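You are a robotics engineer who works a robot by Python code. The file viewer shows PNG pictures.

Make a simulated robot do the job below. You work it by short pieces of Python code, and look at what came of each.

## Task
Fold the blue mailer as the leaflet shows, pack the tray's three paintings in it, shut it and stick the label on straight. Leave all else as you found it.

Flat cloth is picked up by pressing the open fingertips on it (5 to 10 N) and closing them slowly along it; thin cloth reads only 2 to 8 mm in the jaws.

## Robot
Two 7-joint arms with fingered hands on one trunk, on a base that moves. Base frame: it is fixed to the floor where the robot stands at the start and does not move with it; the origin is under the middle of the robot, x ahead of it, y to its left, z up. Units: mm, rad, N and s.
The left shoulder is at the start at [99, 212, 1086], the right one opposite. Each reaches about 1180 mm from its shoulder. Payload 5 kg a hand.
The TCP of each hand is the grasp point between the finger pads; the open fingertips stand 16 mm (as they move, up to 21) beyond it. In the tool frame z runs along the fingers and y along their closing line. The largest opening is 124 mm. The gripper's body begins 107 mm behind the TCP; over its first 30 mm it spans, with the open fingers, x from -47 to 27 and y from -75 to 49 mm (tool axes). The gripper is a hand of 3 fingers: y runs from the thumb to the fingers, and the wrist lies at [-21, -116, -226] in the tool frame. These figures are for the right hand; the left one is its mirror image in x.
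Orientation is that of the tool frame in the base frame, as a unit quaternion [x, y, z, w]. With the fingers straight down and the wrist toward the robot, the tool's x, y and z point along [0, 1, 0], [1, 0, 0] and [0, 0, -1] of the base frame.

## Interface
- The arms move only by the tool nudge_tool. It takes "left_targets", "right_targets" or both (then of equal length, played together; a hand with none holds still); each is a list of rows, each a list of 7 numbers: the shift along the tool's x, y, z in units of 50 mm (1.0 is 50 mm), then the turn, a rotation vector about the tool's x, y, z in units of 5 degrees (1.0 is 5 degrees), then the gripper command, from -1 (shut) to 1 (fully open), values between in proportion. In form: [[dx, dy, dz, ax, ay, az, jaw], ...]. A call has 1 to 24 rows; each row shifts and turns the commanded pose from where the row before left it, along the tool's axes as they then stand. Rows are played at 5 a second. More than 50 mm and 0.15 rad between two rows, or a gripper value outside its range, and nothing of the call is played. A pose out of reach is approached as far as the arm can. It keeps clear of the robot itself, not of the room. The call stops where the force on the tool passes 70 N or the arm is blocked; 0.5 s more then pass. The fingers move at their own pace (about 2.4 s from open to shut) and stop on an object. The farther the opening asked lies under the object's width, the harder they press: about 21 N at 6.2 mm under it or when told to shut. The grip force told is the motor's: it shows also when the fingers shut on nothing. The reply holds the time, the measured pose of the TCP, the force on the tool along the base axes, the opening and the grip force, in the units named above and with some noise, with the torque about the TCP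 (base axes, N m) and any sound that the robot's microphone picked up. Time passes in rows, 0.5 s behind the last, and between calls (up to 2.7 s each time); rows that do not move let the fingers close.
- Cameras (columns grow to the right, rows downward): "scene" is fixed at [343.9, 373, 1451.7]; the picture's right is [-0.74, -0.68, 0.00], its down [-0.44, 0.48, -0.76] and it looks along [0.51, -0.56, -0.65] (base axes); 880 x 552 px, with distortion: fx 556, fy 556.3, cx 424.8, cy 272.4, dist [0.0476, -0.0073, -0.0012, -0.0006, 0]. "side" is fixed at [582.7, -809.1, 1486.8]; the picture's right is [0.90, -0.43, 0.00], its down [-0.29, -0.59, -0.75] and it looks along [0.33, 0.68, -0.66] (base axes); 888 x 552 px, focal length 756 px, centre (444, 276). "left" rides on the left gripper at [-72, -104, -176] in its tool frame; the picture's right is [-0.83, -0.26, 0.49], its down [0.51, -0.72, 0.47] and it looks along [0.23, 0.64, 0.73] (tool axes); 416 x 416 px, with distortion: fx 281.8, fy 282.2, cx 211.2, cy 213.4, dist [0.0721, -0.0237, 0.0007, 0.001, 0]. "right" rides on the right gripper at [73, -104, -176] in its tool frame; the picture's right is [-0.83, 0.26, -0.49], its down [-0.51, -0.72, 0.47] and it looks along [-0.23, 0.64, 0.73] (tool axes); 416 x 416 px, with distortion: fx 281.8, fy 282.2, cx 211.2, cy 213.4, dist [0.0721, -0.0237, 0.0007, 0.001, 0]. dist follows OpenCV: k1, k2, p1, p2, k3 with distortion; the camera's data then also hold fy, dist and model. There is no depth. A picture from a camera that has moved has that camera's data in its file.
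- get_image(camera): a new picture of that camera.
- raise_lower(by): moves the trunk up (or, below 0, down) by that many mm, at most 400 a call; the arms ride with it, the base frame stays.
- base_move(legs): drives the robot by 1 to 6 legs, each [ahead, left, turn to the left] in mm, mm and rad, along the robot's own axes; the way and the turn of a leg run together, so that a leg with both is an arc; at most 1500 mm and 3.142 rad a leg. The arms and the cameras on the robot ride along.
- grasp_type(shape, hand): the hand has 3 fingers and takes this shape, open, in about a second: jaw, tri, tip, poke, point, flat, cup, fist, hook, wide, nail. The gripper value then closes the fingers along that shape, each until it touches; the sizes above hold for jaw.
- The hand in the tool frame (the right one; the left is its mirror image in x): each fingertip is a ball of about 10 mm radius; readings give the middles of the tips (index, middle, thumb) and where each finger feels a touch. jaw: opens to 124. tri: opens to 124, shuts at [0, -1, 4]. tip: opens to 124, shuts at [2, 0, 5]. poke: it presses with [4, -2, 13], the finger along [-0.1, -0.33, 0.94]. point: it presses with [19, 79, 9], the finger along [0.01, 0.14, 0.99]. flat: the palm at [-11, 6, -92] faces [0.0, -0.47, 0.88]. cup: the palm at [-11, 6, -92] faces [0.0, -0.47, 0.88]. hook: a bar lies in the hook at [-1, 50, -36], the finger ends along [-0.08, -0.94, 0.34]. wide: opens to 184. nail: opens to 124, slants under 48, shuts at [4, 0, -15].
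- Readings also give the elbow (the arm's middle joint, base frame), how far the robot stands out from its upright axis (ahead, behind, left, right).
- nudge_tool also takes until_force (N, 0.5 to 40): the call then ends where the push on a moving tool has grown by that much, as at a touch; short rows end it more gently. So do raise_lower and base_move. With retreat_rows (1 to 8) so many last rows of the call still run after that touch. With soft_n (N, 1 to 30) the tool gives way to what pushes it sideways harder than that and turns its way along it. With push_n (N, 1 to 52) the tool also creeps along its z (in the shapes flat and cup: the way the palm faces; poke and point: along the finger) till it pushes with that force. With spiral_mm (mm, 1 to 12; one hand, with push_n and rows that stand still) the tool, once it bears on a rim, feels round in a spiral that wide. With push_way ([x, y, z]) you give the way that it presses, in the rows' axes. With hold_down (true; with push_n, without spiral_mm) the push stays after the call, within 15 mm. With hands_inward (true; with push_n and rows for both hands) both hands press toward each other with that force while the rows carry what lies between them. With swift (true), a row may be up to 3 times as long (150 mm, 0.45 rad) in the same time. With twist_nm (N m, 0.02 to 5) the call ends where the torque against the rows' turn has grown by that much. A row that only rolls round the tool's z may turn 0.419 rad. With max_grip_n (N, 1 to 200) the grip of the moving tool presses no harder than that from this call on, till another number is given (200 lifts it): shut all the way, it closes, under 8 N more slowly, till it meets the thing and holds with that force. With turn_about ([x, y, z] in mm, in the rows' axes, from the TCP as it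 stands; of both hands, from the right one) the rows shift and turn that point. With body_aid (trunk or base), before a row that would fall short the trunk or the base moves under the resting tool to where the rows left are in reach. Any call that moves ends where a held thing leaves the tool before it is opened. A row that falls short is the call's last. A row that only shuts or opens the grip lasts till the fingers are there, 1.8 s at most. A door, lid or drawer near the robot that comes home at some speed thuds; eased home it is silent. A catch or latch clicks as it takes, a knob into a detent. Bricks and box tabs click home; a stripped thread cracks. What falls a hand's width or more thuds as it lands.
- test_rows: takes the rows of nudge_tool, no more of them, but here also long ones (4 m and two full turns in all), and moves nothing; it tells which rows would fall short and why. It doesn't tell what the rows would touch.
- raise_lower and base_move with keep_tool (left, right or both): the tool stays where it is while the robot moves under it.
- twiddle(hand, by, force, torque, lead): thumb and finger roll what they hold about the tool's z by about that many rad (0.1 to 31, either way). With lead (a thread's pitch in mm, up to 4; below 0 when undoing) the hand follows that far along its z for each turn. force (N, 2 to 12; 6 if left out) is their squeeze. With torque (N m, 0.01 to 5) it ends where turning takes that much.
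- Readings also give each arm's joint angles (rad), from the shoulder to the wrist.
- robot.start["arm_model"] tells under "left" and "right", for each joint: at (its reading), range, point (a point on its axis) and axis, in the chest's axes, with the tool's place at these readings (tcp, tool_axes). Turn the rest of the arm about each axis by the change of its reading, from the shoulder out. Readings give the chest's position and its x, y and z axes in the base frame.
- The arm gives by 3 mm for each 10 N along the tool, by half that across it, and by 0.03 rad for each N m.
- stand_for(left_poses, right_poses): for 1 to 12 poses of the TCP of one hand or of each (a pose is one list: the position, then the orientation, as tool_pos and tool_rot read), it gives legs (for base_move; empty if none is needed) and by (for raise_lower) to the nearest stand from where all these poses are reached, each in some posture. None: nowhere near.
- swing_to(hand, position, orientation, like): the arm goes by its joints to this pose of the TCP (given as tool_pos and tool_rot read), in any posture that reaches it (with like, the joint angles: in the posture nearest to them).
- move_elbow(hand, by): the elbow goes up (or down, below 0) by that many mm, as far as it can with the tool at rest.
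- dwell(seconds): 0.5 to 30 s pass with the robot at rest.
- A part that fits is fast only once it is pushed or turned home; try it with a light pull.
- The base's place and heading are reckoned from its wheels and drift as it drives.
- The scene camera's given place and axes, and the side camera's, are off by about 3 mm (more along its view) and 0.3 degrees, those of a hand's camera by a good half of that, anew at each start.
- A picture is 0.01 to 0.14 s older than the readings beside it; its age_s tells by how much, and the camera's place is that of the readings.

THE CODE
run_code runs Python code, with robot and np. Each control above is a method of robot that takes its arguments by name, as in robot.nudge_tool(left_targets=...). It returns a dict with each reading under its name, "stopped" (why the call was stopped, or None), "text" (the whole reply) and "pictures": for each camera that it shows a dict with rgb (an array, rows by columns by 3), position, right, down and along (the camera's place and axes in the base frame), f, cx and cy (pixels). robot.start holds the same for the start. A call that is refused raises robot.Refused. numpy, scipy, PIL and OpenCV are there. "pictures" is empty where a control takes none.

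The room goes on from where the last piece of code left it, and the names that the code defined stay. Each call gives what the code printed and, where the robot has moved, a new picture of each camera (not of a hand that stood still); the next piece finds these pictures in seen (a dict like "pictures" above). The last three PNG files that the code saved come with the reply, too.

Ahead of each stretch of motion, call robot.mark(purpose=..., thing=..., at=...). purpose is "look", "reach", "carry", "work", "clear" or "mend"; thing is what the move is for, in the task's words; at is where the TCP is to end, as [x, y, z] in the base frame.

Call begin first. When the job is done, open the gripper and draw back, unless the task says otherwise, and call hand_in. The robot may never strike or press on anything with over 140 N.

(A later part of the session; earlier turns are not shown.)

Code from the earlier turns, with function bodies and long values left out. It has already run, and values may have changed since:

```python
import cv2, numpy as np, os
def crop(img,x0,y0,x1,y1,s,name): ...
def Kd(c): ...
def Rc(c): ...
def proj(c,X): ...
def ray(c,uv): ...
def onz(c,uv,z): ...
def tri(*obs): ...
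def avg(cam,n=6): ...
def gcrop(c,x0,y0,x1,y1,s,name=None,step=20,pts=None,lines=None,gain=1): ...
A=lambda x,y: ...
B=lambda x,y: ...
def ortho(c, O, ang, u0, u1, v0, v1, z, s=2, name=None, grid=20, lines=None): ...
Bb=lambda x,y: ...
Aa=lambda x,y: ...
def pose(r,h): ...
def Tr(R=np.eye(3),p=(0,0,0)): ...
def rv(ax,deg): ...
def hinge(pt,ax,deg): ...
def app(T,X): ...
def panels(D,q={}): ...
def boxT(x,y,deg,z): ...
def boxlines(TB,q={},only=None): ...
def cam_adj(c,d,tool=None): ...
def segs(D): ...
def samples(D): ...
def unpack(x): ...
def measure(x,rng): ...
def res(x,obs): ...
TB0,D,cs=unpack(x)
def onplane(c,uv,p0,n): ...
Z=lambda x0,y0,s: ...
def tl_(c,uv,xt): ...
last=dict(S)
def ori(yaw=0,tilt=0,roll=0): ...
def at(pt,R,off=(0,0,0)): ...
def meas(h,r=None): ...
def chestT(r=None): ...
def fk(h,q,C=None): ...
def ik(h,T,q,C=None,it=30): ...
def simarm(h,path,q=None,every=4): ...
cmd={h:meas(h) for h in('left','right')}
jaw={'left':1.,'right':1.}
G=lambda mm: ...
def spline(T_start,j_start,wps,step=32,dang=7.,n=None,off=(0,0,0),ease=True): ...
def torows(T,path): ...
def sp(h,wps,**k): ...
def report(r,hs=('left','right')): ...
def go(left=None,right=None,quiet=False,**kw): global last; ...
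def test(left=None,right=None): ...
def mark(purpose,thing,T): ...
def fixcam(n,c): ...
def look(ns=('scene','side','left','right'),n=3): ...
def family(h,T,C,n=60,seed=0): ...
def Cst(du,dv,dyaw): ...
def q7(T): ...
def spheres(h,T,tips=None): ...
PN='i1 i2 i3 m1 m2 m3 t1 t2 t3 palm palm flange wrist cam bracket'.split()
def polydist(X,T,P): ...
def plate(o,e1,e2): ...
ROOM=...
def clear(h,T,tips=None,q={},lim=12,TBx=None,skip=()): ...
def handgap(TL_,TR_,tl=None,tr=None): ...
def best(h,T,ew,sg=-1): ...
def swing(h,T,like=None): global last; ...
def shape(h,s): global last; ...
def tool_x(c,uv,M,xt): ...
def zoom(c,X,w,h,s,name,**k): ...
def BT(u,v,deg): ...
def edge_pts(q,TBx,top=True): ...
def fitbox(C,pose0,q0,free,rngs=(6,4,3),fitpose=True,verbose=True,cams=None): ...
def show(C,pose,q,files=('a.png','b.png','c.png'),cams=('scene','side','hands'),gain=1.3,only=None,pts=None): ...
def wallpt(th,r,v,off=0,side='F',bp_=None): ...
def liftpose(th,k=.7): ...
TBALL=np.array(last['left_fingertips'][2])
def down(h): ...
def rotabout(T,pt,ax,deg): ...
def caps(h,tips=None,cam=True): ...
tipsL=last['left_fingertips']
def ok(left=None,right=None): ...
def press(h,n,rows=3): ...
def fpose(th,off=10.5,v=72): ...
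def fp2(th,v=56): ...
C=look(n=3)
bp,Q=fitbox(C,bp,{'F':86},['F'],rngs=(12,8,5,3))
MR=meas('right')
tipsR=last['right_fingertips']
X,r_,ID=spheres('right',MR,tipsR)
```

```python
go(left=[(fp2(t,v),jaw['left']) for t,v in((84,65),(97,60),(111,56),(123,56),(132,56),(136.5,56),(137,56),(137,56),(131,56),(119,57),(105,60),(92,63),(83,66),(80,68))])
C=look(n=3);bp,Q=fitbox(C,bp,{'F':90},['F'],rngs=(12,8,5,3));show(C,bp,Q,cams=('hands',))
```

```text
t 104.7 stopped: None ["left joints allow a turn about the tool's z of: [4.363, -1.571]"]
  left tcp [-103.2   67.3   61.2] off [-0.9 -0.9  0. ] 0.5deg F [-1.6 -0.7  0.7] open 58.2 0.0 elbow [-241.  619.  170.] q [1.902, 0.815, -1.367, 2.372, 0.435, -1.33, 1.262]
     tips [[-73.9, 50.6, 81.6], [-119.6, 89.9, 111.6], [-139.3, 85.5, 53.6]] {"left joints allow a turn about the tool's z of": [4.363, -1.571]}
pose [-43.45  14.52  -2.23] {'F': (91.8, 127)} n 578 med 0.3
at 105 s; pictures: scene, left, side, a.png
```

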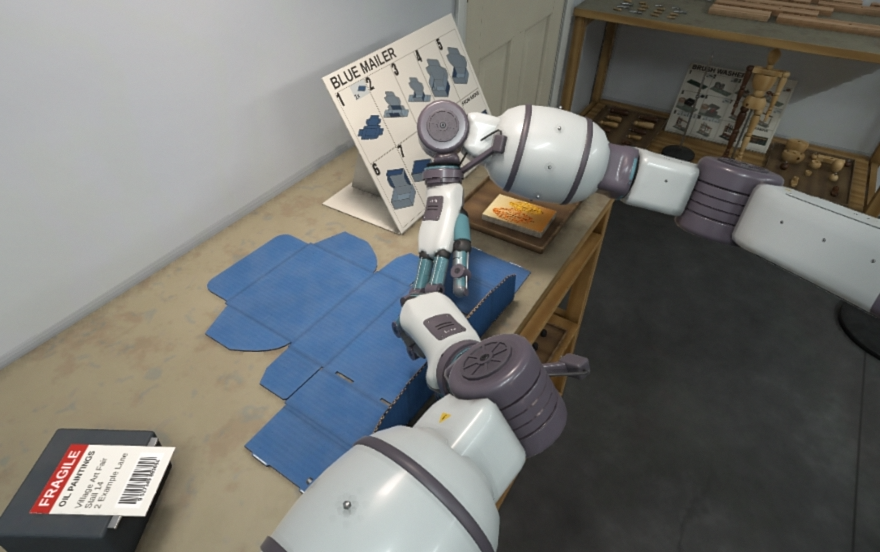

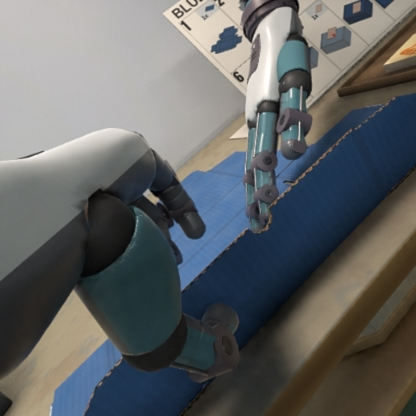

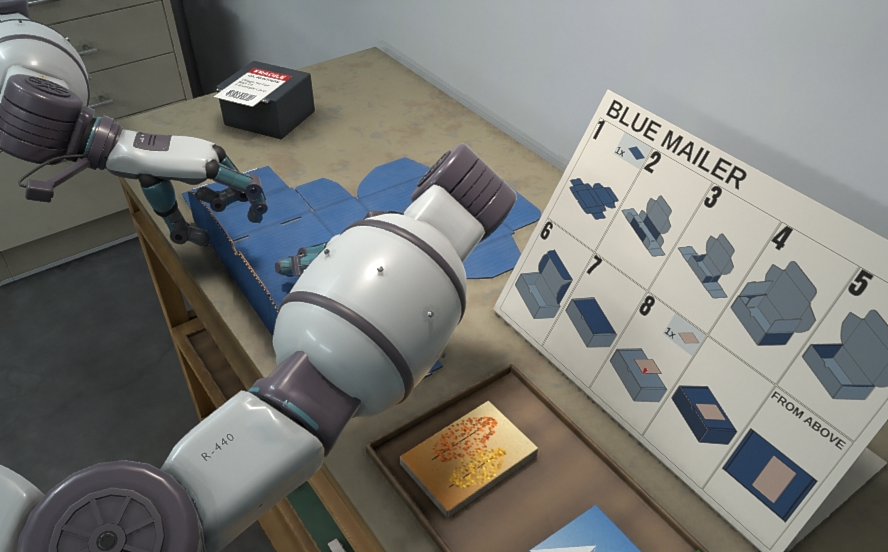

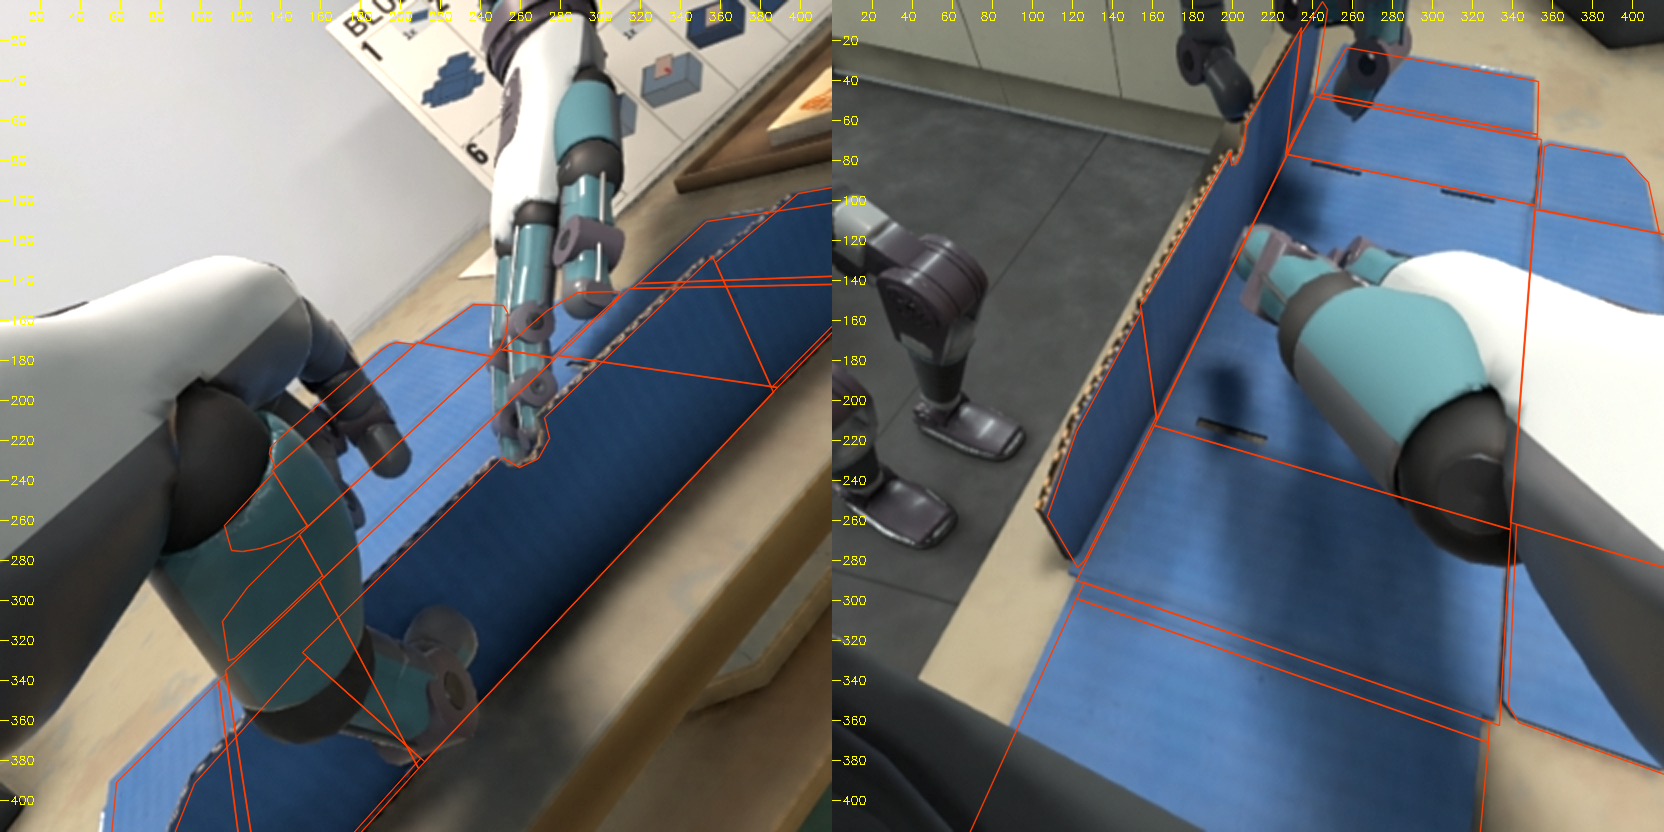

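```python
bp=np.array([-43.9,14.7,-2.05]);Q={'F':90.5}
WIDE=[[8,98.9,-17.6],[-15.8,99.1,-16.4],[0.3,-103,-18.6]]
def mir(t): return [[-a,b,c] for a,b,c in t]
def jawtips(mm,h):
    y=mm/2+10;t=[[9,y,4.5],[-16,y,5],[0,-y,3]];return mir(t) if h=='left' else t
def forearm(h,q):
    T,pts,_=fk(h,q);e,w=pts[3],pts[5];s=np.linspace(0,1,16)
    return e+(w-e)*s[:,None],np.interp(s,[0,.12,.2,.42,.52,.62,.74,.84,1],[85,70,52,50,72,84,76,55,62])
def armclear(h,q,TBx,qq,lim=40):
    X,r=forearm(h,q);out={}
    for n,Tp,P in [(n,TBx@Tp,P) for n,(Tp,P) in panels(D,qq).items()]+[(n,Tp,P) for n,(Tp,P) in ROOM.items()]:
        d=(polydist(X,Tp,P)-r).min()
        if d<lim: out[n]=round(float(d))
    return out
B0=BT(*bp);tipA=lambda th:B0@hinge((D['a'],0,0),(0,1,0),th)
TRb=B0@at((110,-88,10),ori(90,-8,2),WIDE[0])
TLp=B0@at((-D['a'],82,52),ori(0,0,-45))
qR=simarm('right',sp('right',[(TRb,1)]),every=50)
qL=simarm('left',sp('left',[(TLp,1)]),every=50)
for th in(0,20,40,60,75,85,92):
    T=tipA(th)@np.linalg.inv(B0)@TLp;qq={'F':90,'B':th}
    qL,e,pts=ik('left',T,qL)
    print(th,qL.round(2),round(e,3),pts[3].round(),pts[5].round(),'L',clear('left',T,jawtips(2,'left'),qq,TBx=tipA(th),lim=15,skip=('F',)),armclear('left',qL,tipA(th),qq),'R',clear('right',TRb,WIDE,qq,TBx=tipA(th),lim=15,skip=('B','table','lid','eBR','dR')),armclear('right',qR,tipA(th),qq),handgap(T,TRb,None,WIDE))
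def straddle(th,psi,gam,tip,r=58,v=90,off=10.5,B=None):
    ps=np.radians(psi);g=np.radians(gam);rh=np.array([np.cos(ps),0,np.sin(ps)]);y=np.array([np.sin(ps),0,-np.cos(ps)])
    z=-(np.cos(g)*np.array([0,1,0])+np.sin(g)*rh);t=np.radians(th)
    return (B0 if B is None else B)@at((D['a']+r*np.cos(t)+off*np.sin(t),v,r*np.sin(t)-off*np.cos(t)),np.c_[np.cross(y,z),y,z],tip)
tj=jawtips(44,'left')
TRh=B0@at((-45,-86,10),ori(90,-8,-8),WIDE[0]);qR,e,_=ik('right',TRh,qR)
for th,psi,gam in((50,40,22),(70,58,24),(90,75,26),(110,88,26),(125,95,26),(136,98,26)):
    T=straddle(th,psi,gam,tj[1]);qq={'F':90,'B':th};qL,e,pts=ik('left',T,qL,it=80)
    print(th,qL.round(2),round(e,3),pts[3].round(),pts[5].round(),'L',clear('left',T,tj,qq,TBx=B0,lim=10),armclear('left',qL,B0,qq),'R',clear('right',TRh,WIDE,qq,TBx=B0,lim=10,skip=('floor','table','oR')),armclear('right',qR,B0,qq))
```

```text
right 0 [ 1.9   0.61 -1.13  1.27  1.88 -1.82 -0.85] err 0.000 elbow [-355. -369.  161.] wrist [  59. -228.  229.]
right 5 [ 1.93  0.54 -1.07  1.09  1.69 -1.63 -1.19] err 0.000 elbow [-335. -348.  171.] wrist [  94. -262.  246.]
left 0 [ 1.89  0.83 -1.35  2.37  0.45 -1.32  1.3 ] err 0.000 elbow [-247.  624.  166.] wrist [-261.  185.  224.]
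left 8 [ 1.64  1.03 -1.13  2.36  0.71 -0.96  1.81] err 0.000 elbow [-329.  705.  135.] wrist [-227.  278.  197.]
0 [ 1.64  1.03 -1.13  2.36  0.71 -0.96  1.81] 0.0 [-329.  705.  135.] [-227.  278.  197.] L {'eFL': ('m3', 7.6)} {} R {} {} ('i3', 'i3', 182)
20 [ 1.84  0.97 -1.12  2.16  1.27 -1.09  1.69] 0.0 [-290.  681.  177.] [-144.  275.  278.] L {'eFL': ('m3', 7.6)} {} R {} {} ('i3', 'm1', 173)
40 [ 1.95  0.86 -1.11  1.87  1.67 -1.29  1.6 ] 0.0 [-250.  639.  197.] [-38. 271. 324.] L {'eFL': ('m3', 7.6)} {} R {} {} ('i3', 'm1', 158)
60 [ 2.    0.72 -1.12  1.51  1.93 -1.51  1.55] 0.0 [-211.  579.  207.] [ 77. 267. 332.] L {'eFL': ('m3', 7.6)} {} R {} {'iR': 23} ('i3', 'm1', 145)
75 [ 2.03  0.59 -1.15  1.19  2.07 -1.7   1.53] 0.0 [-185.  521.  212.] [162. 264. 312.] L {'eFL': ('m3', 7.6)} {} R {} {'iR': 16} ('i3', 'm1', 138)
85 [ 2.05  0.48 -1.17  0.94  2.15 -1.84  1.51] 0.0 [-170.  472.  215.] [214. 262. 286.] L {'eFL': ('m3', 7.6)} {} R {'eFR': ('palm', 4.2)} {'iR': 17} ('i3', 'm1', 135)
92 [ 2.08  0.39 -1.23  0.72  2.22 -1.93  1.47] 0.0 [-161.  429.  225.] [247. 261. 263.] L {'eFL': ('m3', 7.6)} {} R {'eFR': ('palm', 0.7), 'oR': ('palm', 10.9), 'sR': ('palm', 10.9), 'iR': ('palm', 10.9)} {'iR': 24} ('i3', 'm1', 134)
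50 [ 1.53  0.66 -0.66  1.6   1.52 -1.28  1.62] 0.0 [-267.  575.   45.] [ 56. 317. 204.] L {'B': ('m3', -1.0), 'lid': ('i3', 3.1), 'eBL': ('m3', 6.3), 'dL': ('palm', 6.4)} {'table': 24, 'disp': 32, 'dispfront': 34, 'label': 18} R {'eFR': ('i1', 7.5)} {}
70 [ 1.45  0.73 -0.64  1.79  1.36 -1.11  1.53] 0.0 [-294.  606.   35.] [ -5. 316. 206.] L {'B': ('m3', -1.0), 'lid': ('i3', 3.8), 'eBL': ('m3', 6.4), 'dL': ('palm', 4.2)} {} R {'eFR': ('i1', 7.5)} {}
90 [ 1.36  0.79 -0.63  1.95  1.16 -0.94  1.47] 0.0 [-324.  633.   24.] [-64. 315. 190.] L {'B': ('m3', -1.0), 'lid': ('i3', 4.9), 'eBL': ('m3', 6.5), 'dL': ('palm', 3.2)} {} R {'eFR': ('i1', 7.5)} {}
110 [ 1.25  0.82 -0.61  2.06  0.97 -0.78  1.44] 0.0 [-357.  652.    8.] [-111.  317.  160.] L {'B': ('m3', -1.0), 'lid': ('m3', 5.0), 'eBL': ('m3', 6.7), 'dL': ('m3', 8.0)} {'table': 28} R {'eFR': ('i1', 7.5)} {}
125 [ 1.17  0.84 -0.59  2.12  0.84 -0.68  1.43] 0.0 [-379.  660.   -6.] [-137.  318.  137.] L {'B': ('m3', -1.0), 'lid': ('m3', 5.0), 'eBL': ('m3', 6.7), 'dL': ('t1', 3.5)} {'table': 25} R {'eFR': ('i1', 7.5), 'dR': ('palm', 2.8)} {}
136 [ 1.12  0.84 -0.58  2.14  0.78 -0.64  1.43] 0.0 [-392.  663.  -14.] [-151.  318.  124.] L {'B': ('m3', -1.0), 'lid': ('m3', 5.0), 'eBL': ('m3', 6.7), 'dL': ('t1', -6.8)} {'table': 23} R {'lid': ('m1', 2.8), 'eFR': ('i1', 7.5), 'dR': ('palm', -18.8)} {}
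at 105 s; pictures: none, as the robot has not moved
```

```python
TRb=B0@at((110,-88,10),ori(90,-4,2),WIDE[0])
cmd['right']=meas('right');cmd['left']=meas('left')
pr=sp('right',[(Tr(p=(5,0,22))@cmd['right'],1),(Tr(p=(-12,0,36))@TRb,1)])
pl=sp('left',[(Tr(p=(-3,0,22))@cmd['left'],None),(Tr(p=(0,8,38))@TLp,None)])
for T,j in pr: print(clear('right',T,tipsR,Q,TBx=B0,lim=12),end=' ')
for T,j in pl: print(clear('left',T,tipsL,Q,TBx=B0,lim=8),end=' ')
print(ok(pl,pr))
mark('reach','back wall of the blue mailer, to hold it flat',TRb)
go(left=pl,right=pr);cmd['right']=meas('right')
shape('right','wide');shape('left','jaw')
```

```text
{} {} {} {} {} {} {} {} {} {} {} {} {} {} {} {} True
t 107.7 stopped: None ["left joints allow a turn about the tool's z of: [0.698, -1.571]", "right joints allow a turn about the tool's z of: [4.189, -1.745]"]
  left tcp [-118.4  109.1   90.5] off [-0.8  1.7 -0.5] 0.4deg F [0.2 0.3 0.9] open 58.2 0.0 elbow [-331.  710.  156.] q [1.693, 1.056, -1.089, 2.375, 0.798, -0.995, 1.791]
     tips [[-79.3, 111.3, 95.4], [-120.6, 157.5, 121.6], [-158.4, 115.9, 97.2]] {"left joints allow a turn about the tool's z of": [0.698, -1.571]}
  right tcp [  53.6 -177.7   29.6] off [-1.3 -0.4 -6.5] 3.2deg F [-0.6  0.5  0.1] open 0.0 0.1 elbow [-339. -359.  179.] q [1.953, 0.572, -1.075, 1.131, 1.731, -1.648, -1.155]
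     tips [[41.8, -55.0, 45.7], [72.8, -45.8, 35.8], [7.4, -100.9, 81.1]] {"right joints allow a turn about the tool's z of": [4.189, -1.745]}
t 108.6 stopped: None []
  right tcp [  53.7 -177.9   29.4] off [ 0.1 -0.2 -0.2] 0.1deg F [ 0.5 -1.8  0. ] open 153.2 0.0 elbow [-339. -359.  179.] q [1.953, 0.572, -1.075, 1.129, 1.731, -1.648, -1.159]
     tips [[49.2, -74.6, 36.4], [72.5, -73.1, 33.5], [41.9, -268.4, 53.3]] {}
t 109.7 stopped: None []
  left tcp [-118.2  109.2   90.4] off [-0.6  1.8 -0.6] 0.3deg F [ 0.8 -0.1 -0.1] open 115.3 0.0 elbow [-331.  710.  156.] q [1.693, 1.056, -1.089, 2.375, 0.798, -0.995, 1.789]
     tips [[-50.8, 97.7, 92.5], [-50.2, 114.3, 75.6], [-189.3, 108.9, 89.2]] {}
at 110 s; pictures: scene, right, left, side
```

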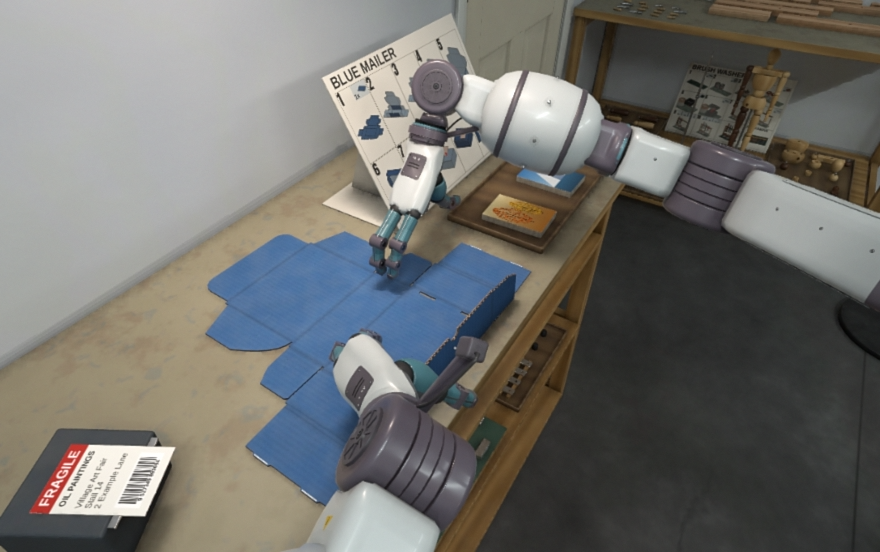

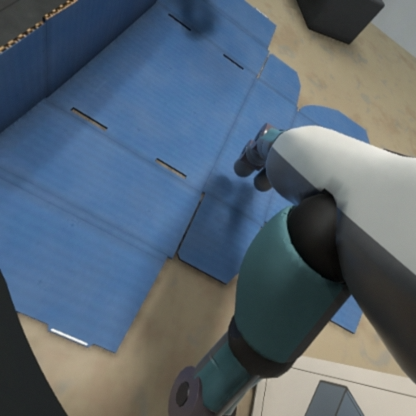

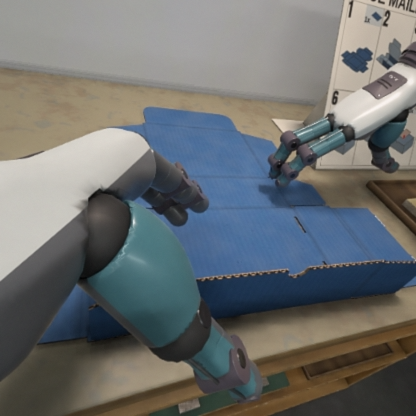

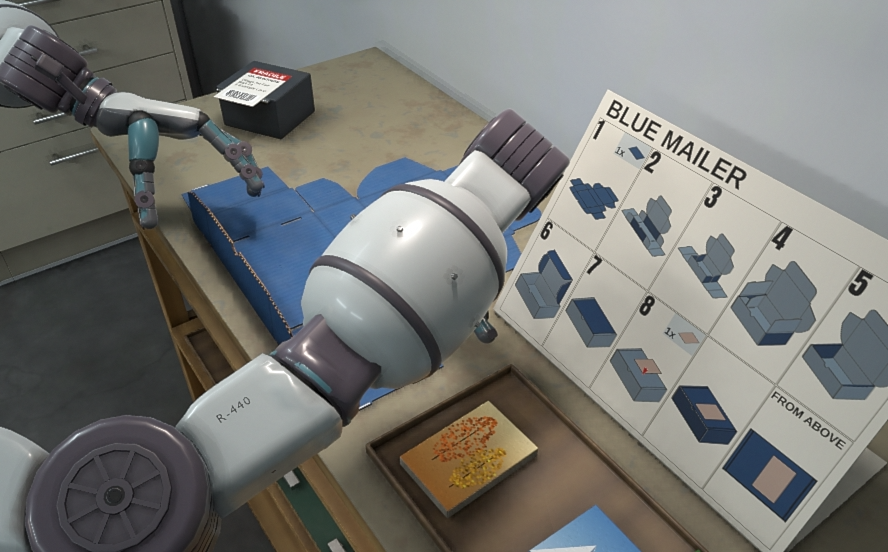

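```python
C=look(n=2);bp,Q=fitbox(C,bp,Q,['F']);B0=BT(*bp)
cmd['right']=meas('right');cmd['left']=meas('left');print(last['right_fingertips'])
TRb=B0@at((108,-88,11),ori(90,-4,0),WIDE[0])
TLp=B0@at(wallpt(Q['F'],52,82,0,bp_=(0,0,0))-[0,0,1],ori(0,0,-45))
pr=sp('right',[(TRb,1)],n=7);pl=sp('left',[(TLp,None)],n=7);pl=[(T,G(26)) for T,j in pl]
mark('reach','front wall of the blue mailer, pinch it',TLp)
go(left=pl+pl[-1:]*2,right=pr)
mark('work','back wall of the blue mailer, hold it flat',TRb)
press('right',12,5)
go(left=[(TLp,-1)],max_grip_n=9)
print(last['left_fingertips'])
C=look(n=2);bp,Q=fitbox(C,bp,Q,['F']);B0=BT(*bp);show(C,bp,Q,cams=('hands',))
```

```text
pose [-44.16  13.64  -2.16] {'F': (91.7, 121)} n 655 med 0.2
[[7.2, 100.6, -18.4], [-16.0, 102.2, -17.8], [0.2, -103.4, -19.7]]
t 118.8 stopped: None ["left joints allow a turn about the tool's z of: [0.873, -1.571]", "right joints allow a turn about the tool's z of: [4.189, -1.745]"]
  left tcp [-115.8   96.9   53.3] off [ 0.4 -1.5  0.3] 0.4deg F [0.2 0.4 1.3] open 30.2 2.5 elbow [-328.  705.  133.] q [1.642, 1.028, -1.126, 2.354, 0.709, -0.965, 1.813]
     tips [[-93.6, 86.4, 55.1], [-92.4, 103.7, 38.2], [-140.7, 95.8, 51.2]] {'left_mean force': [-0.27, 0.07, -0.06], "left joints allow a turn about the tool's z of": [0.873, -1.571]}
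  right tcp [  64.  -178.8    4.5] off [-0.7 -0.3  3.2] 0.4deg F [0.5 0.2 0. ] open 183.7 0.0 elbow [-346. -358.  160.] q [1.906, 0.572, -1.047, 1.112, 1.731, -1.585, -1.211]
     tips [[60.6, -76.9, 15.7], [83.8, -76.2, 14.8], [60.3, -280.4, 31.6]] {'right_mean force': [0.1, 0.11, 0.44], "right joints allow a turn about the tool's z of": [4.189, -1.745]}
t 120.2 stopped: None ["right joints allow a turn about the tool's z of: [4.014, -1.745]"]
  right tcp [  65.1 -178.8   -2.1] off [0. 0. 0.] 0.0deg F [-1.1 -5.  11.5] open 183.7 0.0 elbow [-350. -362.  155.] q [1.888, 0.576, -1.03, 1.108, 1.747, -1.571, -1.227]
     tips [[61.7, -77.4, 12.6], [84.3, -76.4, 12.8], [61.0, -281.3, 21.3]] {'right_mean force': [0.63, -2.73, 7.35], 'right_still pressing with': 12, 'right_touch': [None, [-12.3, 107.2, -9.5], None], "right joints allow a turn about the tool's z of": [4.014, -1.745]}
t 122.5 stopped: None ["left joints allow a turn about the tool's z of: [0.873, -1.571]"]
  left tcp [-114.9   97.9   53.4] off [ 1.4 -0.6  0.4] 0.3deg F [-0.3 -0.4  0.4] open 0.0 9.4 elbow [-331.  701.  133.] q [1.642, 1.026, -1.126, 2.351, 0.71, -0.963, 1.81]
     tips [[-107.0, 88.4, 56.1], [-107.4, 105.6, 38.5], [-125.8, 95.5, 50.8]] {'left_mean force': [0.1, 0.06, 0.25], 'left_touch': [[-9.1, 0.7, 4.1], [15.4, -0.2, 3.8], [0.2, -3.1, 3.7]], "left joints allow a turn about the tool's z of": [0.873, -1.571]}
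[[-8.4, 8.2, 4.6], [16.2, 7.2, 4.8], [-0.1, -10.9, 3.8]]
pose [-44.15  13.94  -2.03] {'F': (90.7, 128)} n 641 med 0.23
at 122 s; pictures: scene, right, left, side, a.png
```

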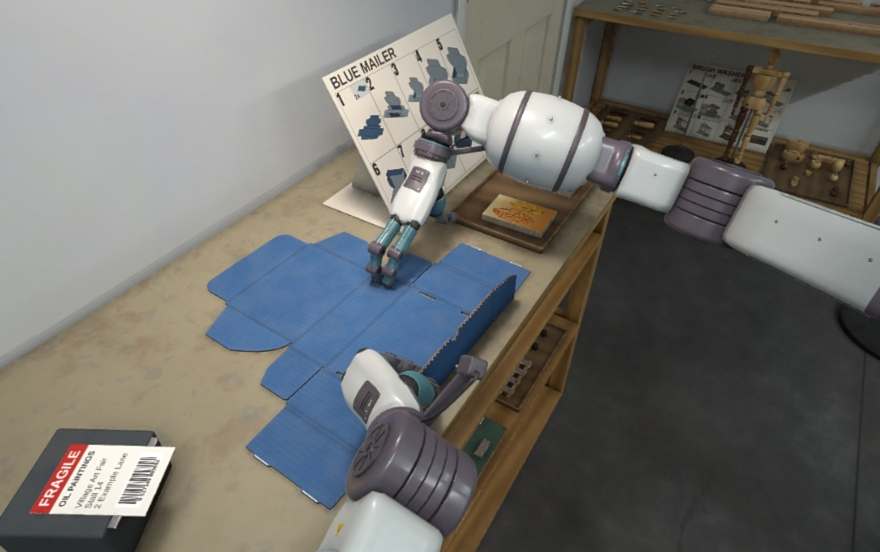

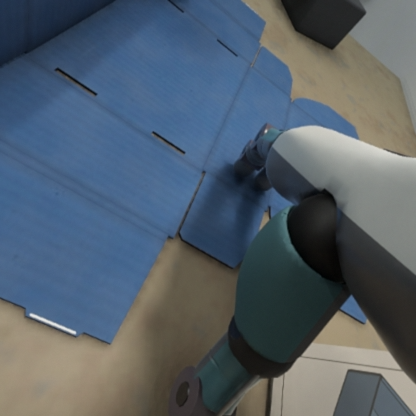

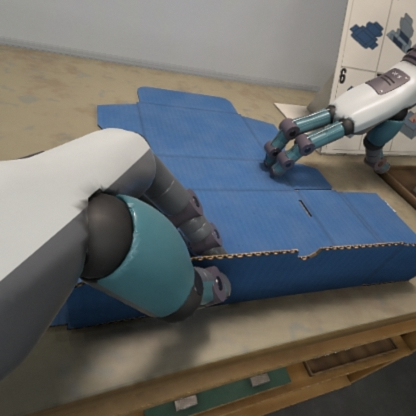

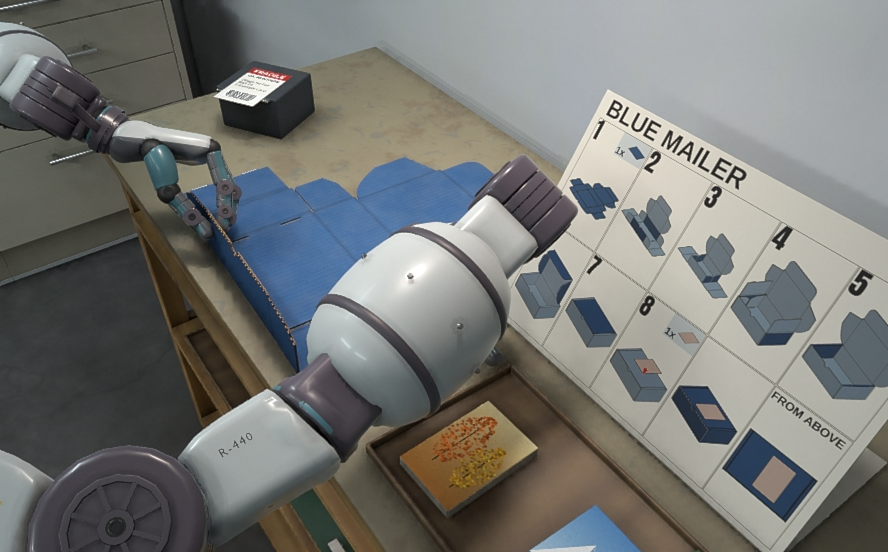

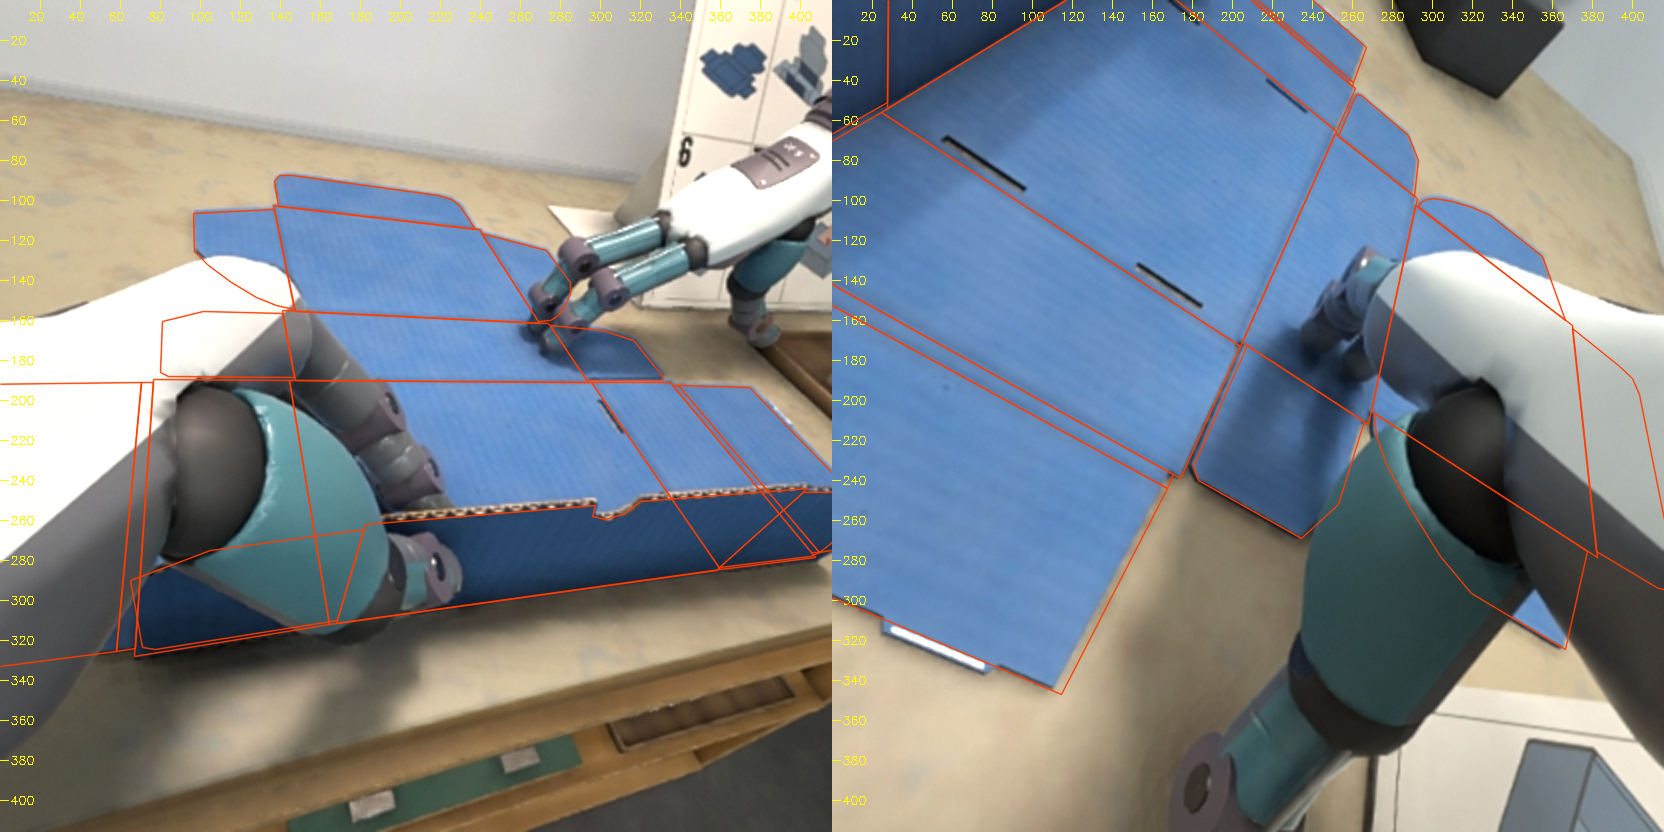

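```python
TL0=cmd['left'].copy();ax=B0[:3,1];cp=app(B0,(D['a'],0,0))
arcA=lambda th:hinge(cp,ax,th)@TL0
mark('work','blue mailer, crease the back wall by tipping the floor up',arcA(86))
go(left=[(arcA(t),-1) for t in(2,6,11,17,23,29,35,40,44,45)]);report(last,['right'])
C=look(n=2)
def showT(C,T,q,**k):
    global BT
    b=BT;BT=lambda *a:T
    try: show(C,(0,0,0),q,**k)
    finally: BT=b
showT(C,hinge(cp,ax,45)@B0,{'F':90.5,'B':45})
```

```text
t 125.0 stopped: None ["left joints allow a turn about the tool's z of: [3.316, -2.094]"]
  left tcp [-37.4  95.9 145.8] off [-2.3  0.3  0.8] 0.3deg F [-1.2  2.1 -0.9] open 0.0 8.9 elbow [-241.  620.  187.] q [1.929, 0.817, -1.07, 1.782, 1.724, -1.363, 1.58]
     tips [[-30.1, 86.3, 141.9], [-42.4, 104.1, 130.2], [-47.0, 93.5, 151.7]] {'left_touch': [[-8.4, 0.5, 4.0], [15.9, -0.3, 5.4], [-0.4, -3.1, 3.6]], "left joints allow a turn about the tool's z of": [3.316, -2.094]}
t 125.0 stopped: None ["left joints allow a turn about the tool's z of: [3.316, -2.094]"]
  right tcp [  64.8 -178.3   -1.5] off [-0.3  0.5  0.6] 0.5deg F [ 1.  -1.4 13.1] open 183.7 0.0 elbow [-347. -361.  152.] q [1.885, 0.578, -1.025, 1.105, 1.752, -1.569, -1.23]
     tips [[61.2, -75.7, 15.0], [84.5, -75.4, 14.4], [60.4, -281.0, 21.1]] {'right_still pressing with': 12, 'right_touch': [None, [-10.8, 108.0, -8.8], None]}
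at 125 s; pictures: scene, left, side, a.png, b.png, c.png
```

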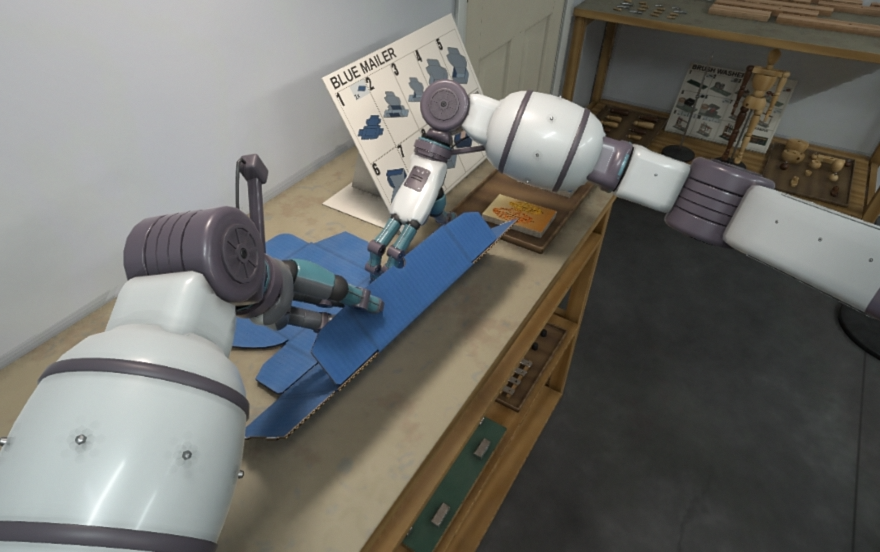

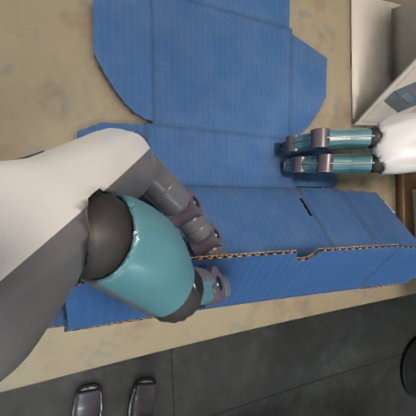

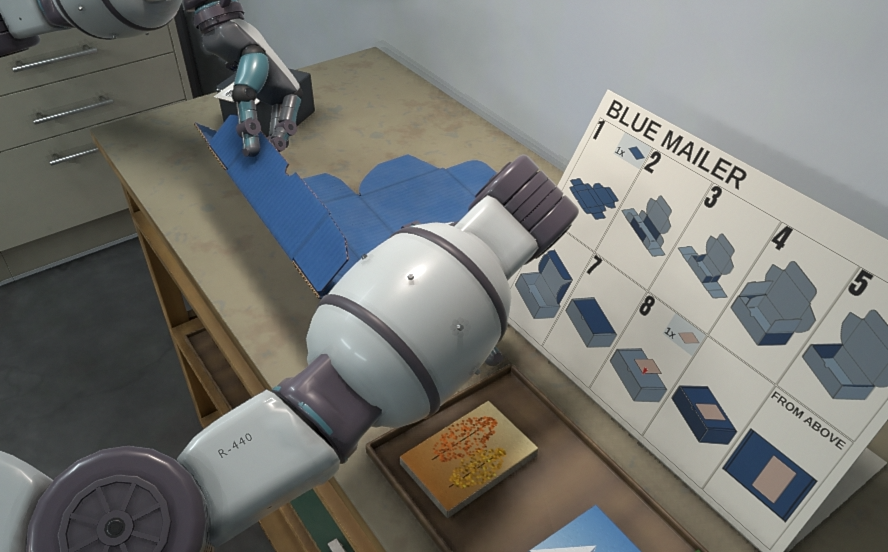

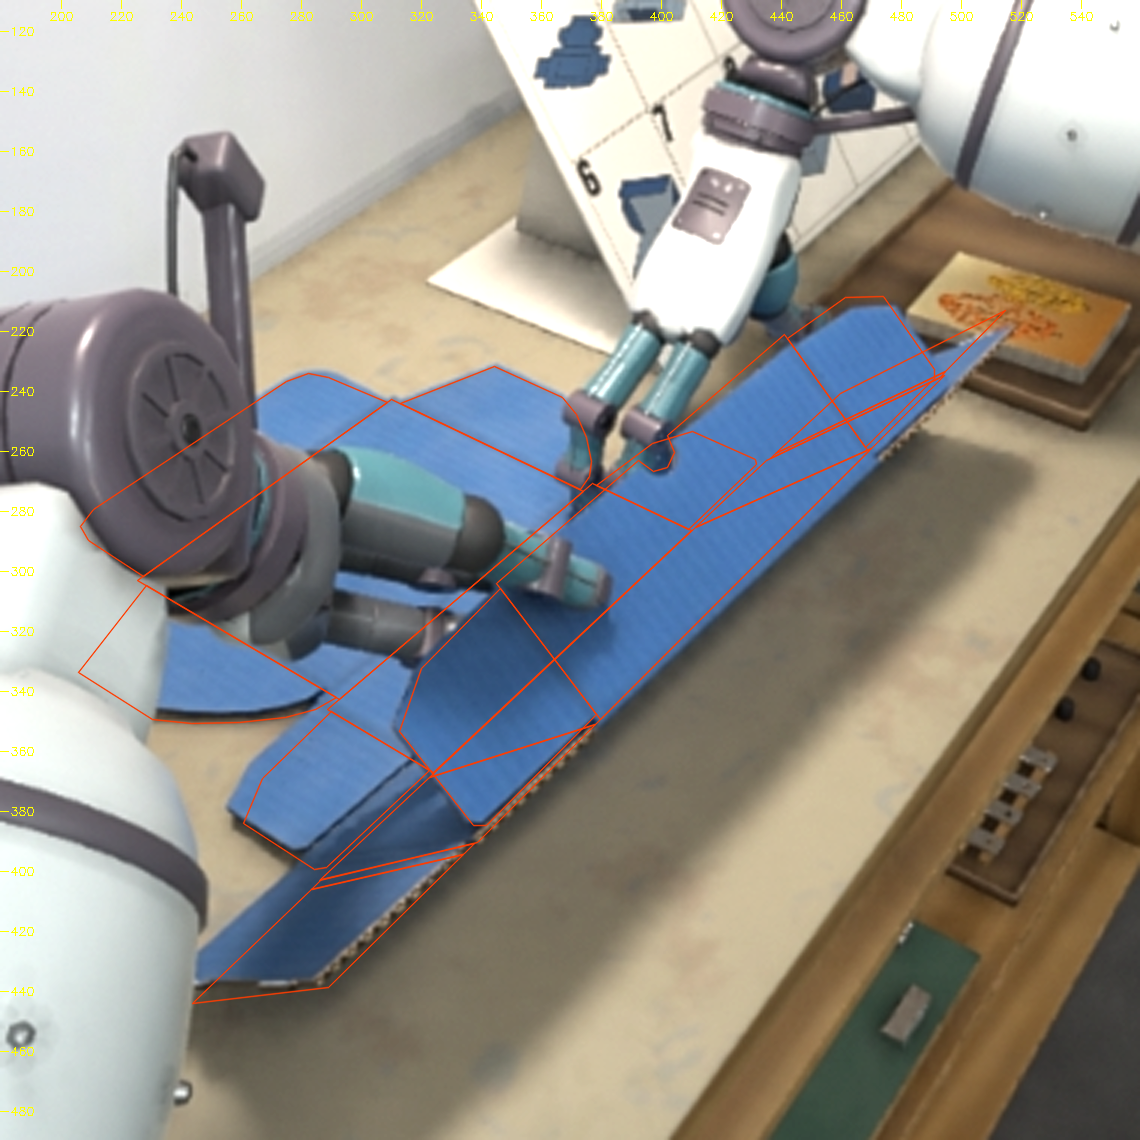

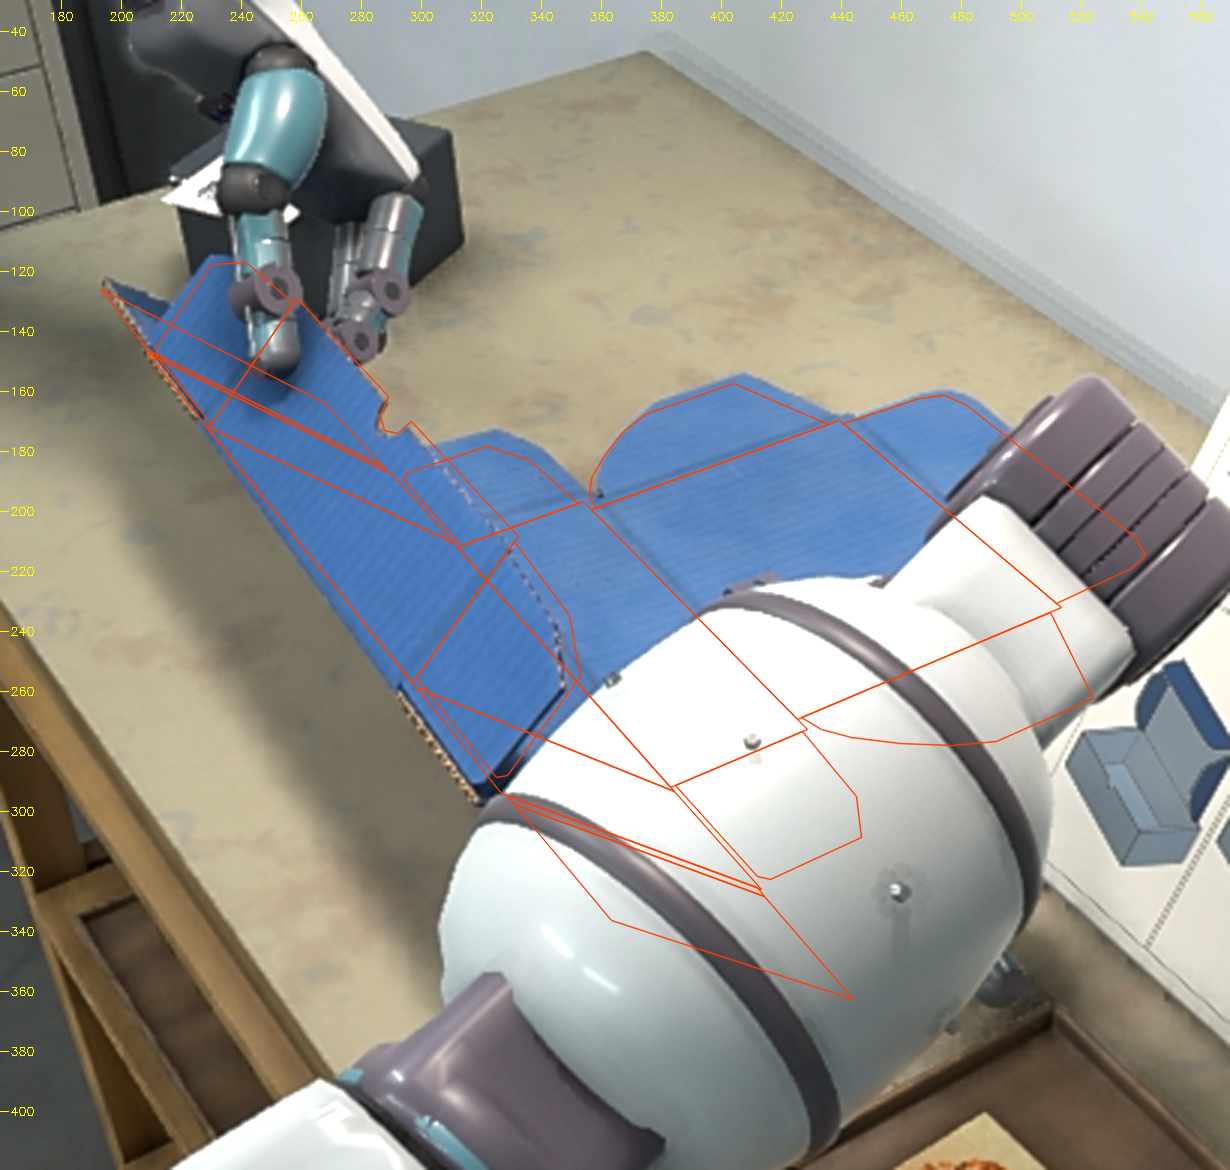

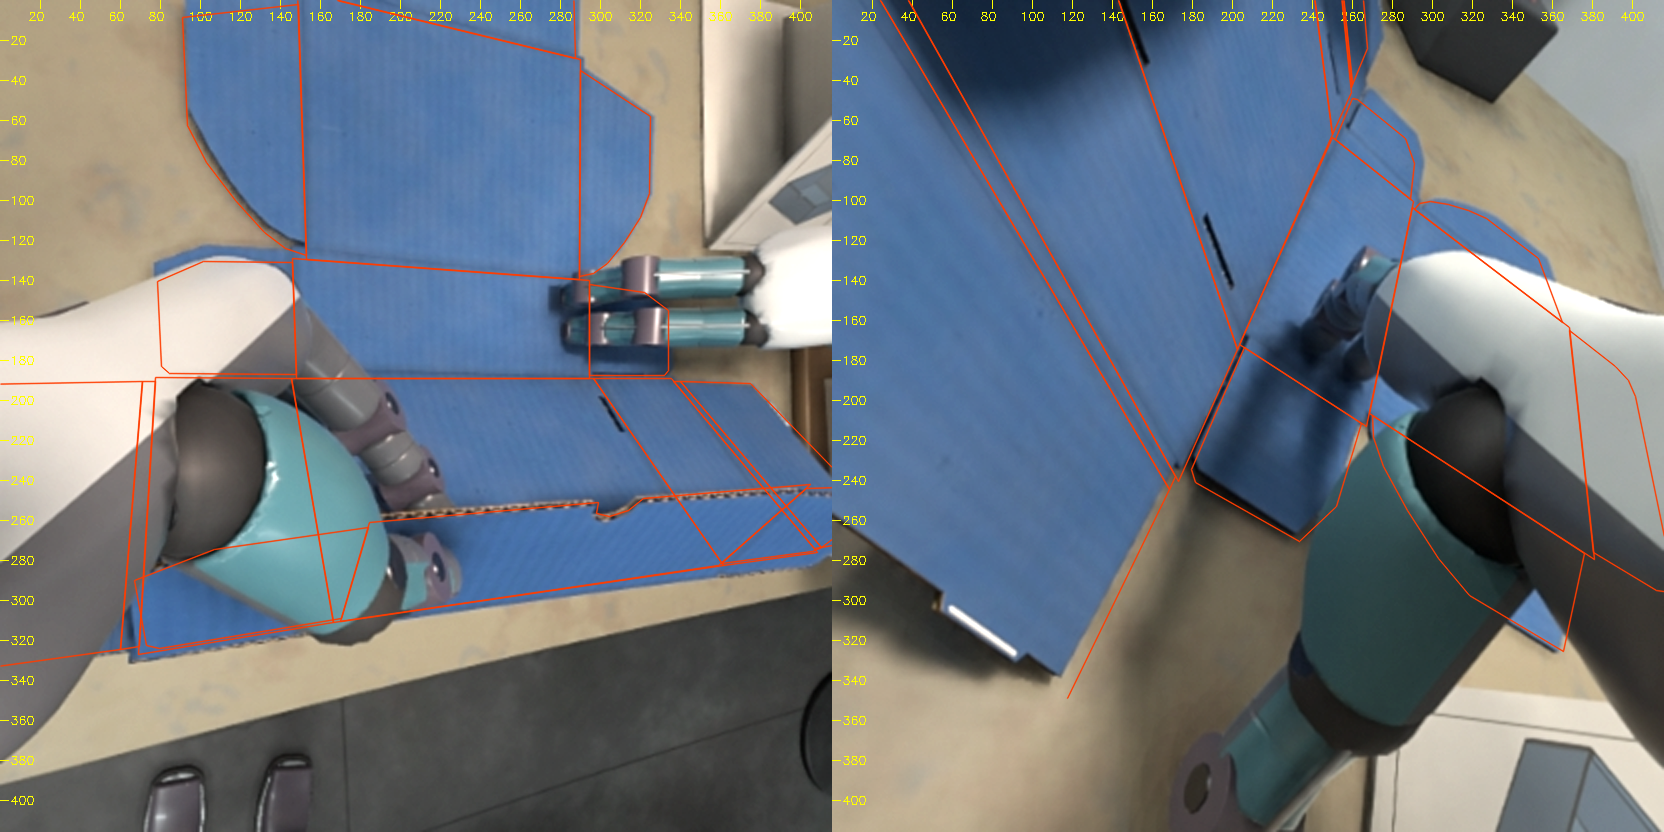

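```python
def arcB(t): return Tr(p=(np.interp(t,[45,65],[0,-2]),0,np.interp(t,[45,65],[0,-5])))@arcA(t)
go(left=[(arcB(t),-1) for t in(48,53,59,65,71,77,82,85,86)]);report(last,['right'])
C=look(n=2)
showT(C,hinge(cp,ax,86)@B0,{'F':90.5,'B':86})
```

```text
t 127.2 stopped: None ["left joints allow a turn about the tool's z of: [2.793, -0.349]"]
  left tcp [ 75.5  92.  151.2] off [0.9 0.4 0.2] 0.2deg F [-1.6  2.6  0.7] open 0.0 9.1 elbow [-169.  465.  200.] q [2.014, 0.459, -1.1, 0.918, 2.101, -1.868, 1.513]
     tips [[78.4, 81.8, 143.7], [61.0, 100.3, 144.1], [73.2, 89.4, 162.2]] {'left_touch': [[-9.3, 1.1, 3.5], [15.4, -0.7, 4.2], [-0.2, -3.1, 3.2]], "left joints allow a turn about the tool's z of": [2.793, -0.349]}
t 127.2 stopped: None ["left joints allow a turn about the tool's z of: [2.793, -0.349]"]
  right tcp [  66.2 -175.5   -1.7] off [1.1 3.3 0.4] 0.5deg F [ 2.2  1.1 11.3] open 183.7 0.1 elbow [-345. -357.  155.] q [1.883, 0.576, -1.028, 1.107, 1.747, -1.566, -1.225]
     tips [[63.3, -72.7, 14.2], [86.7, -73.2, 12.9], [61.2, -278.0, 21.5]] {'right_still pressing with': 12, 'right_touch': [None, [-10.5, 107.2, -7.7], None]}
at 127 s; pictures: scene, left, side, a.png, b.png, c.png
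```

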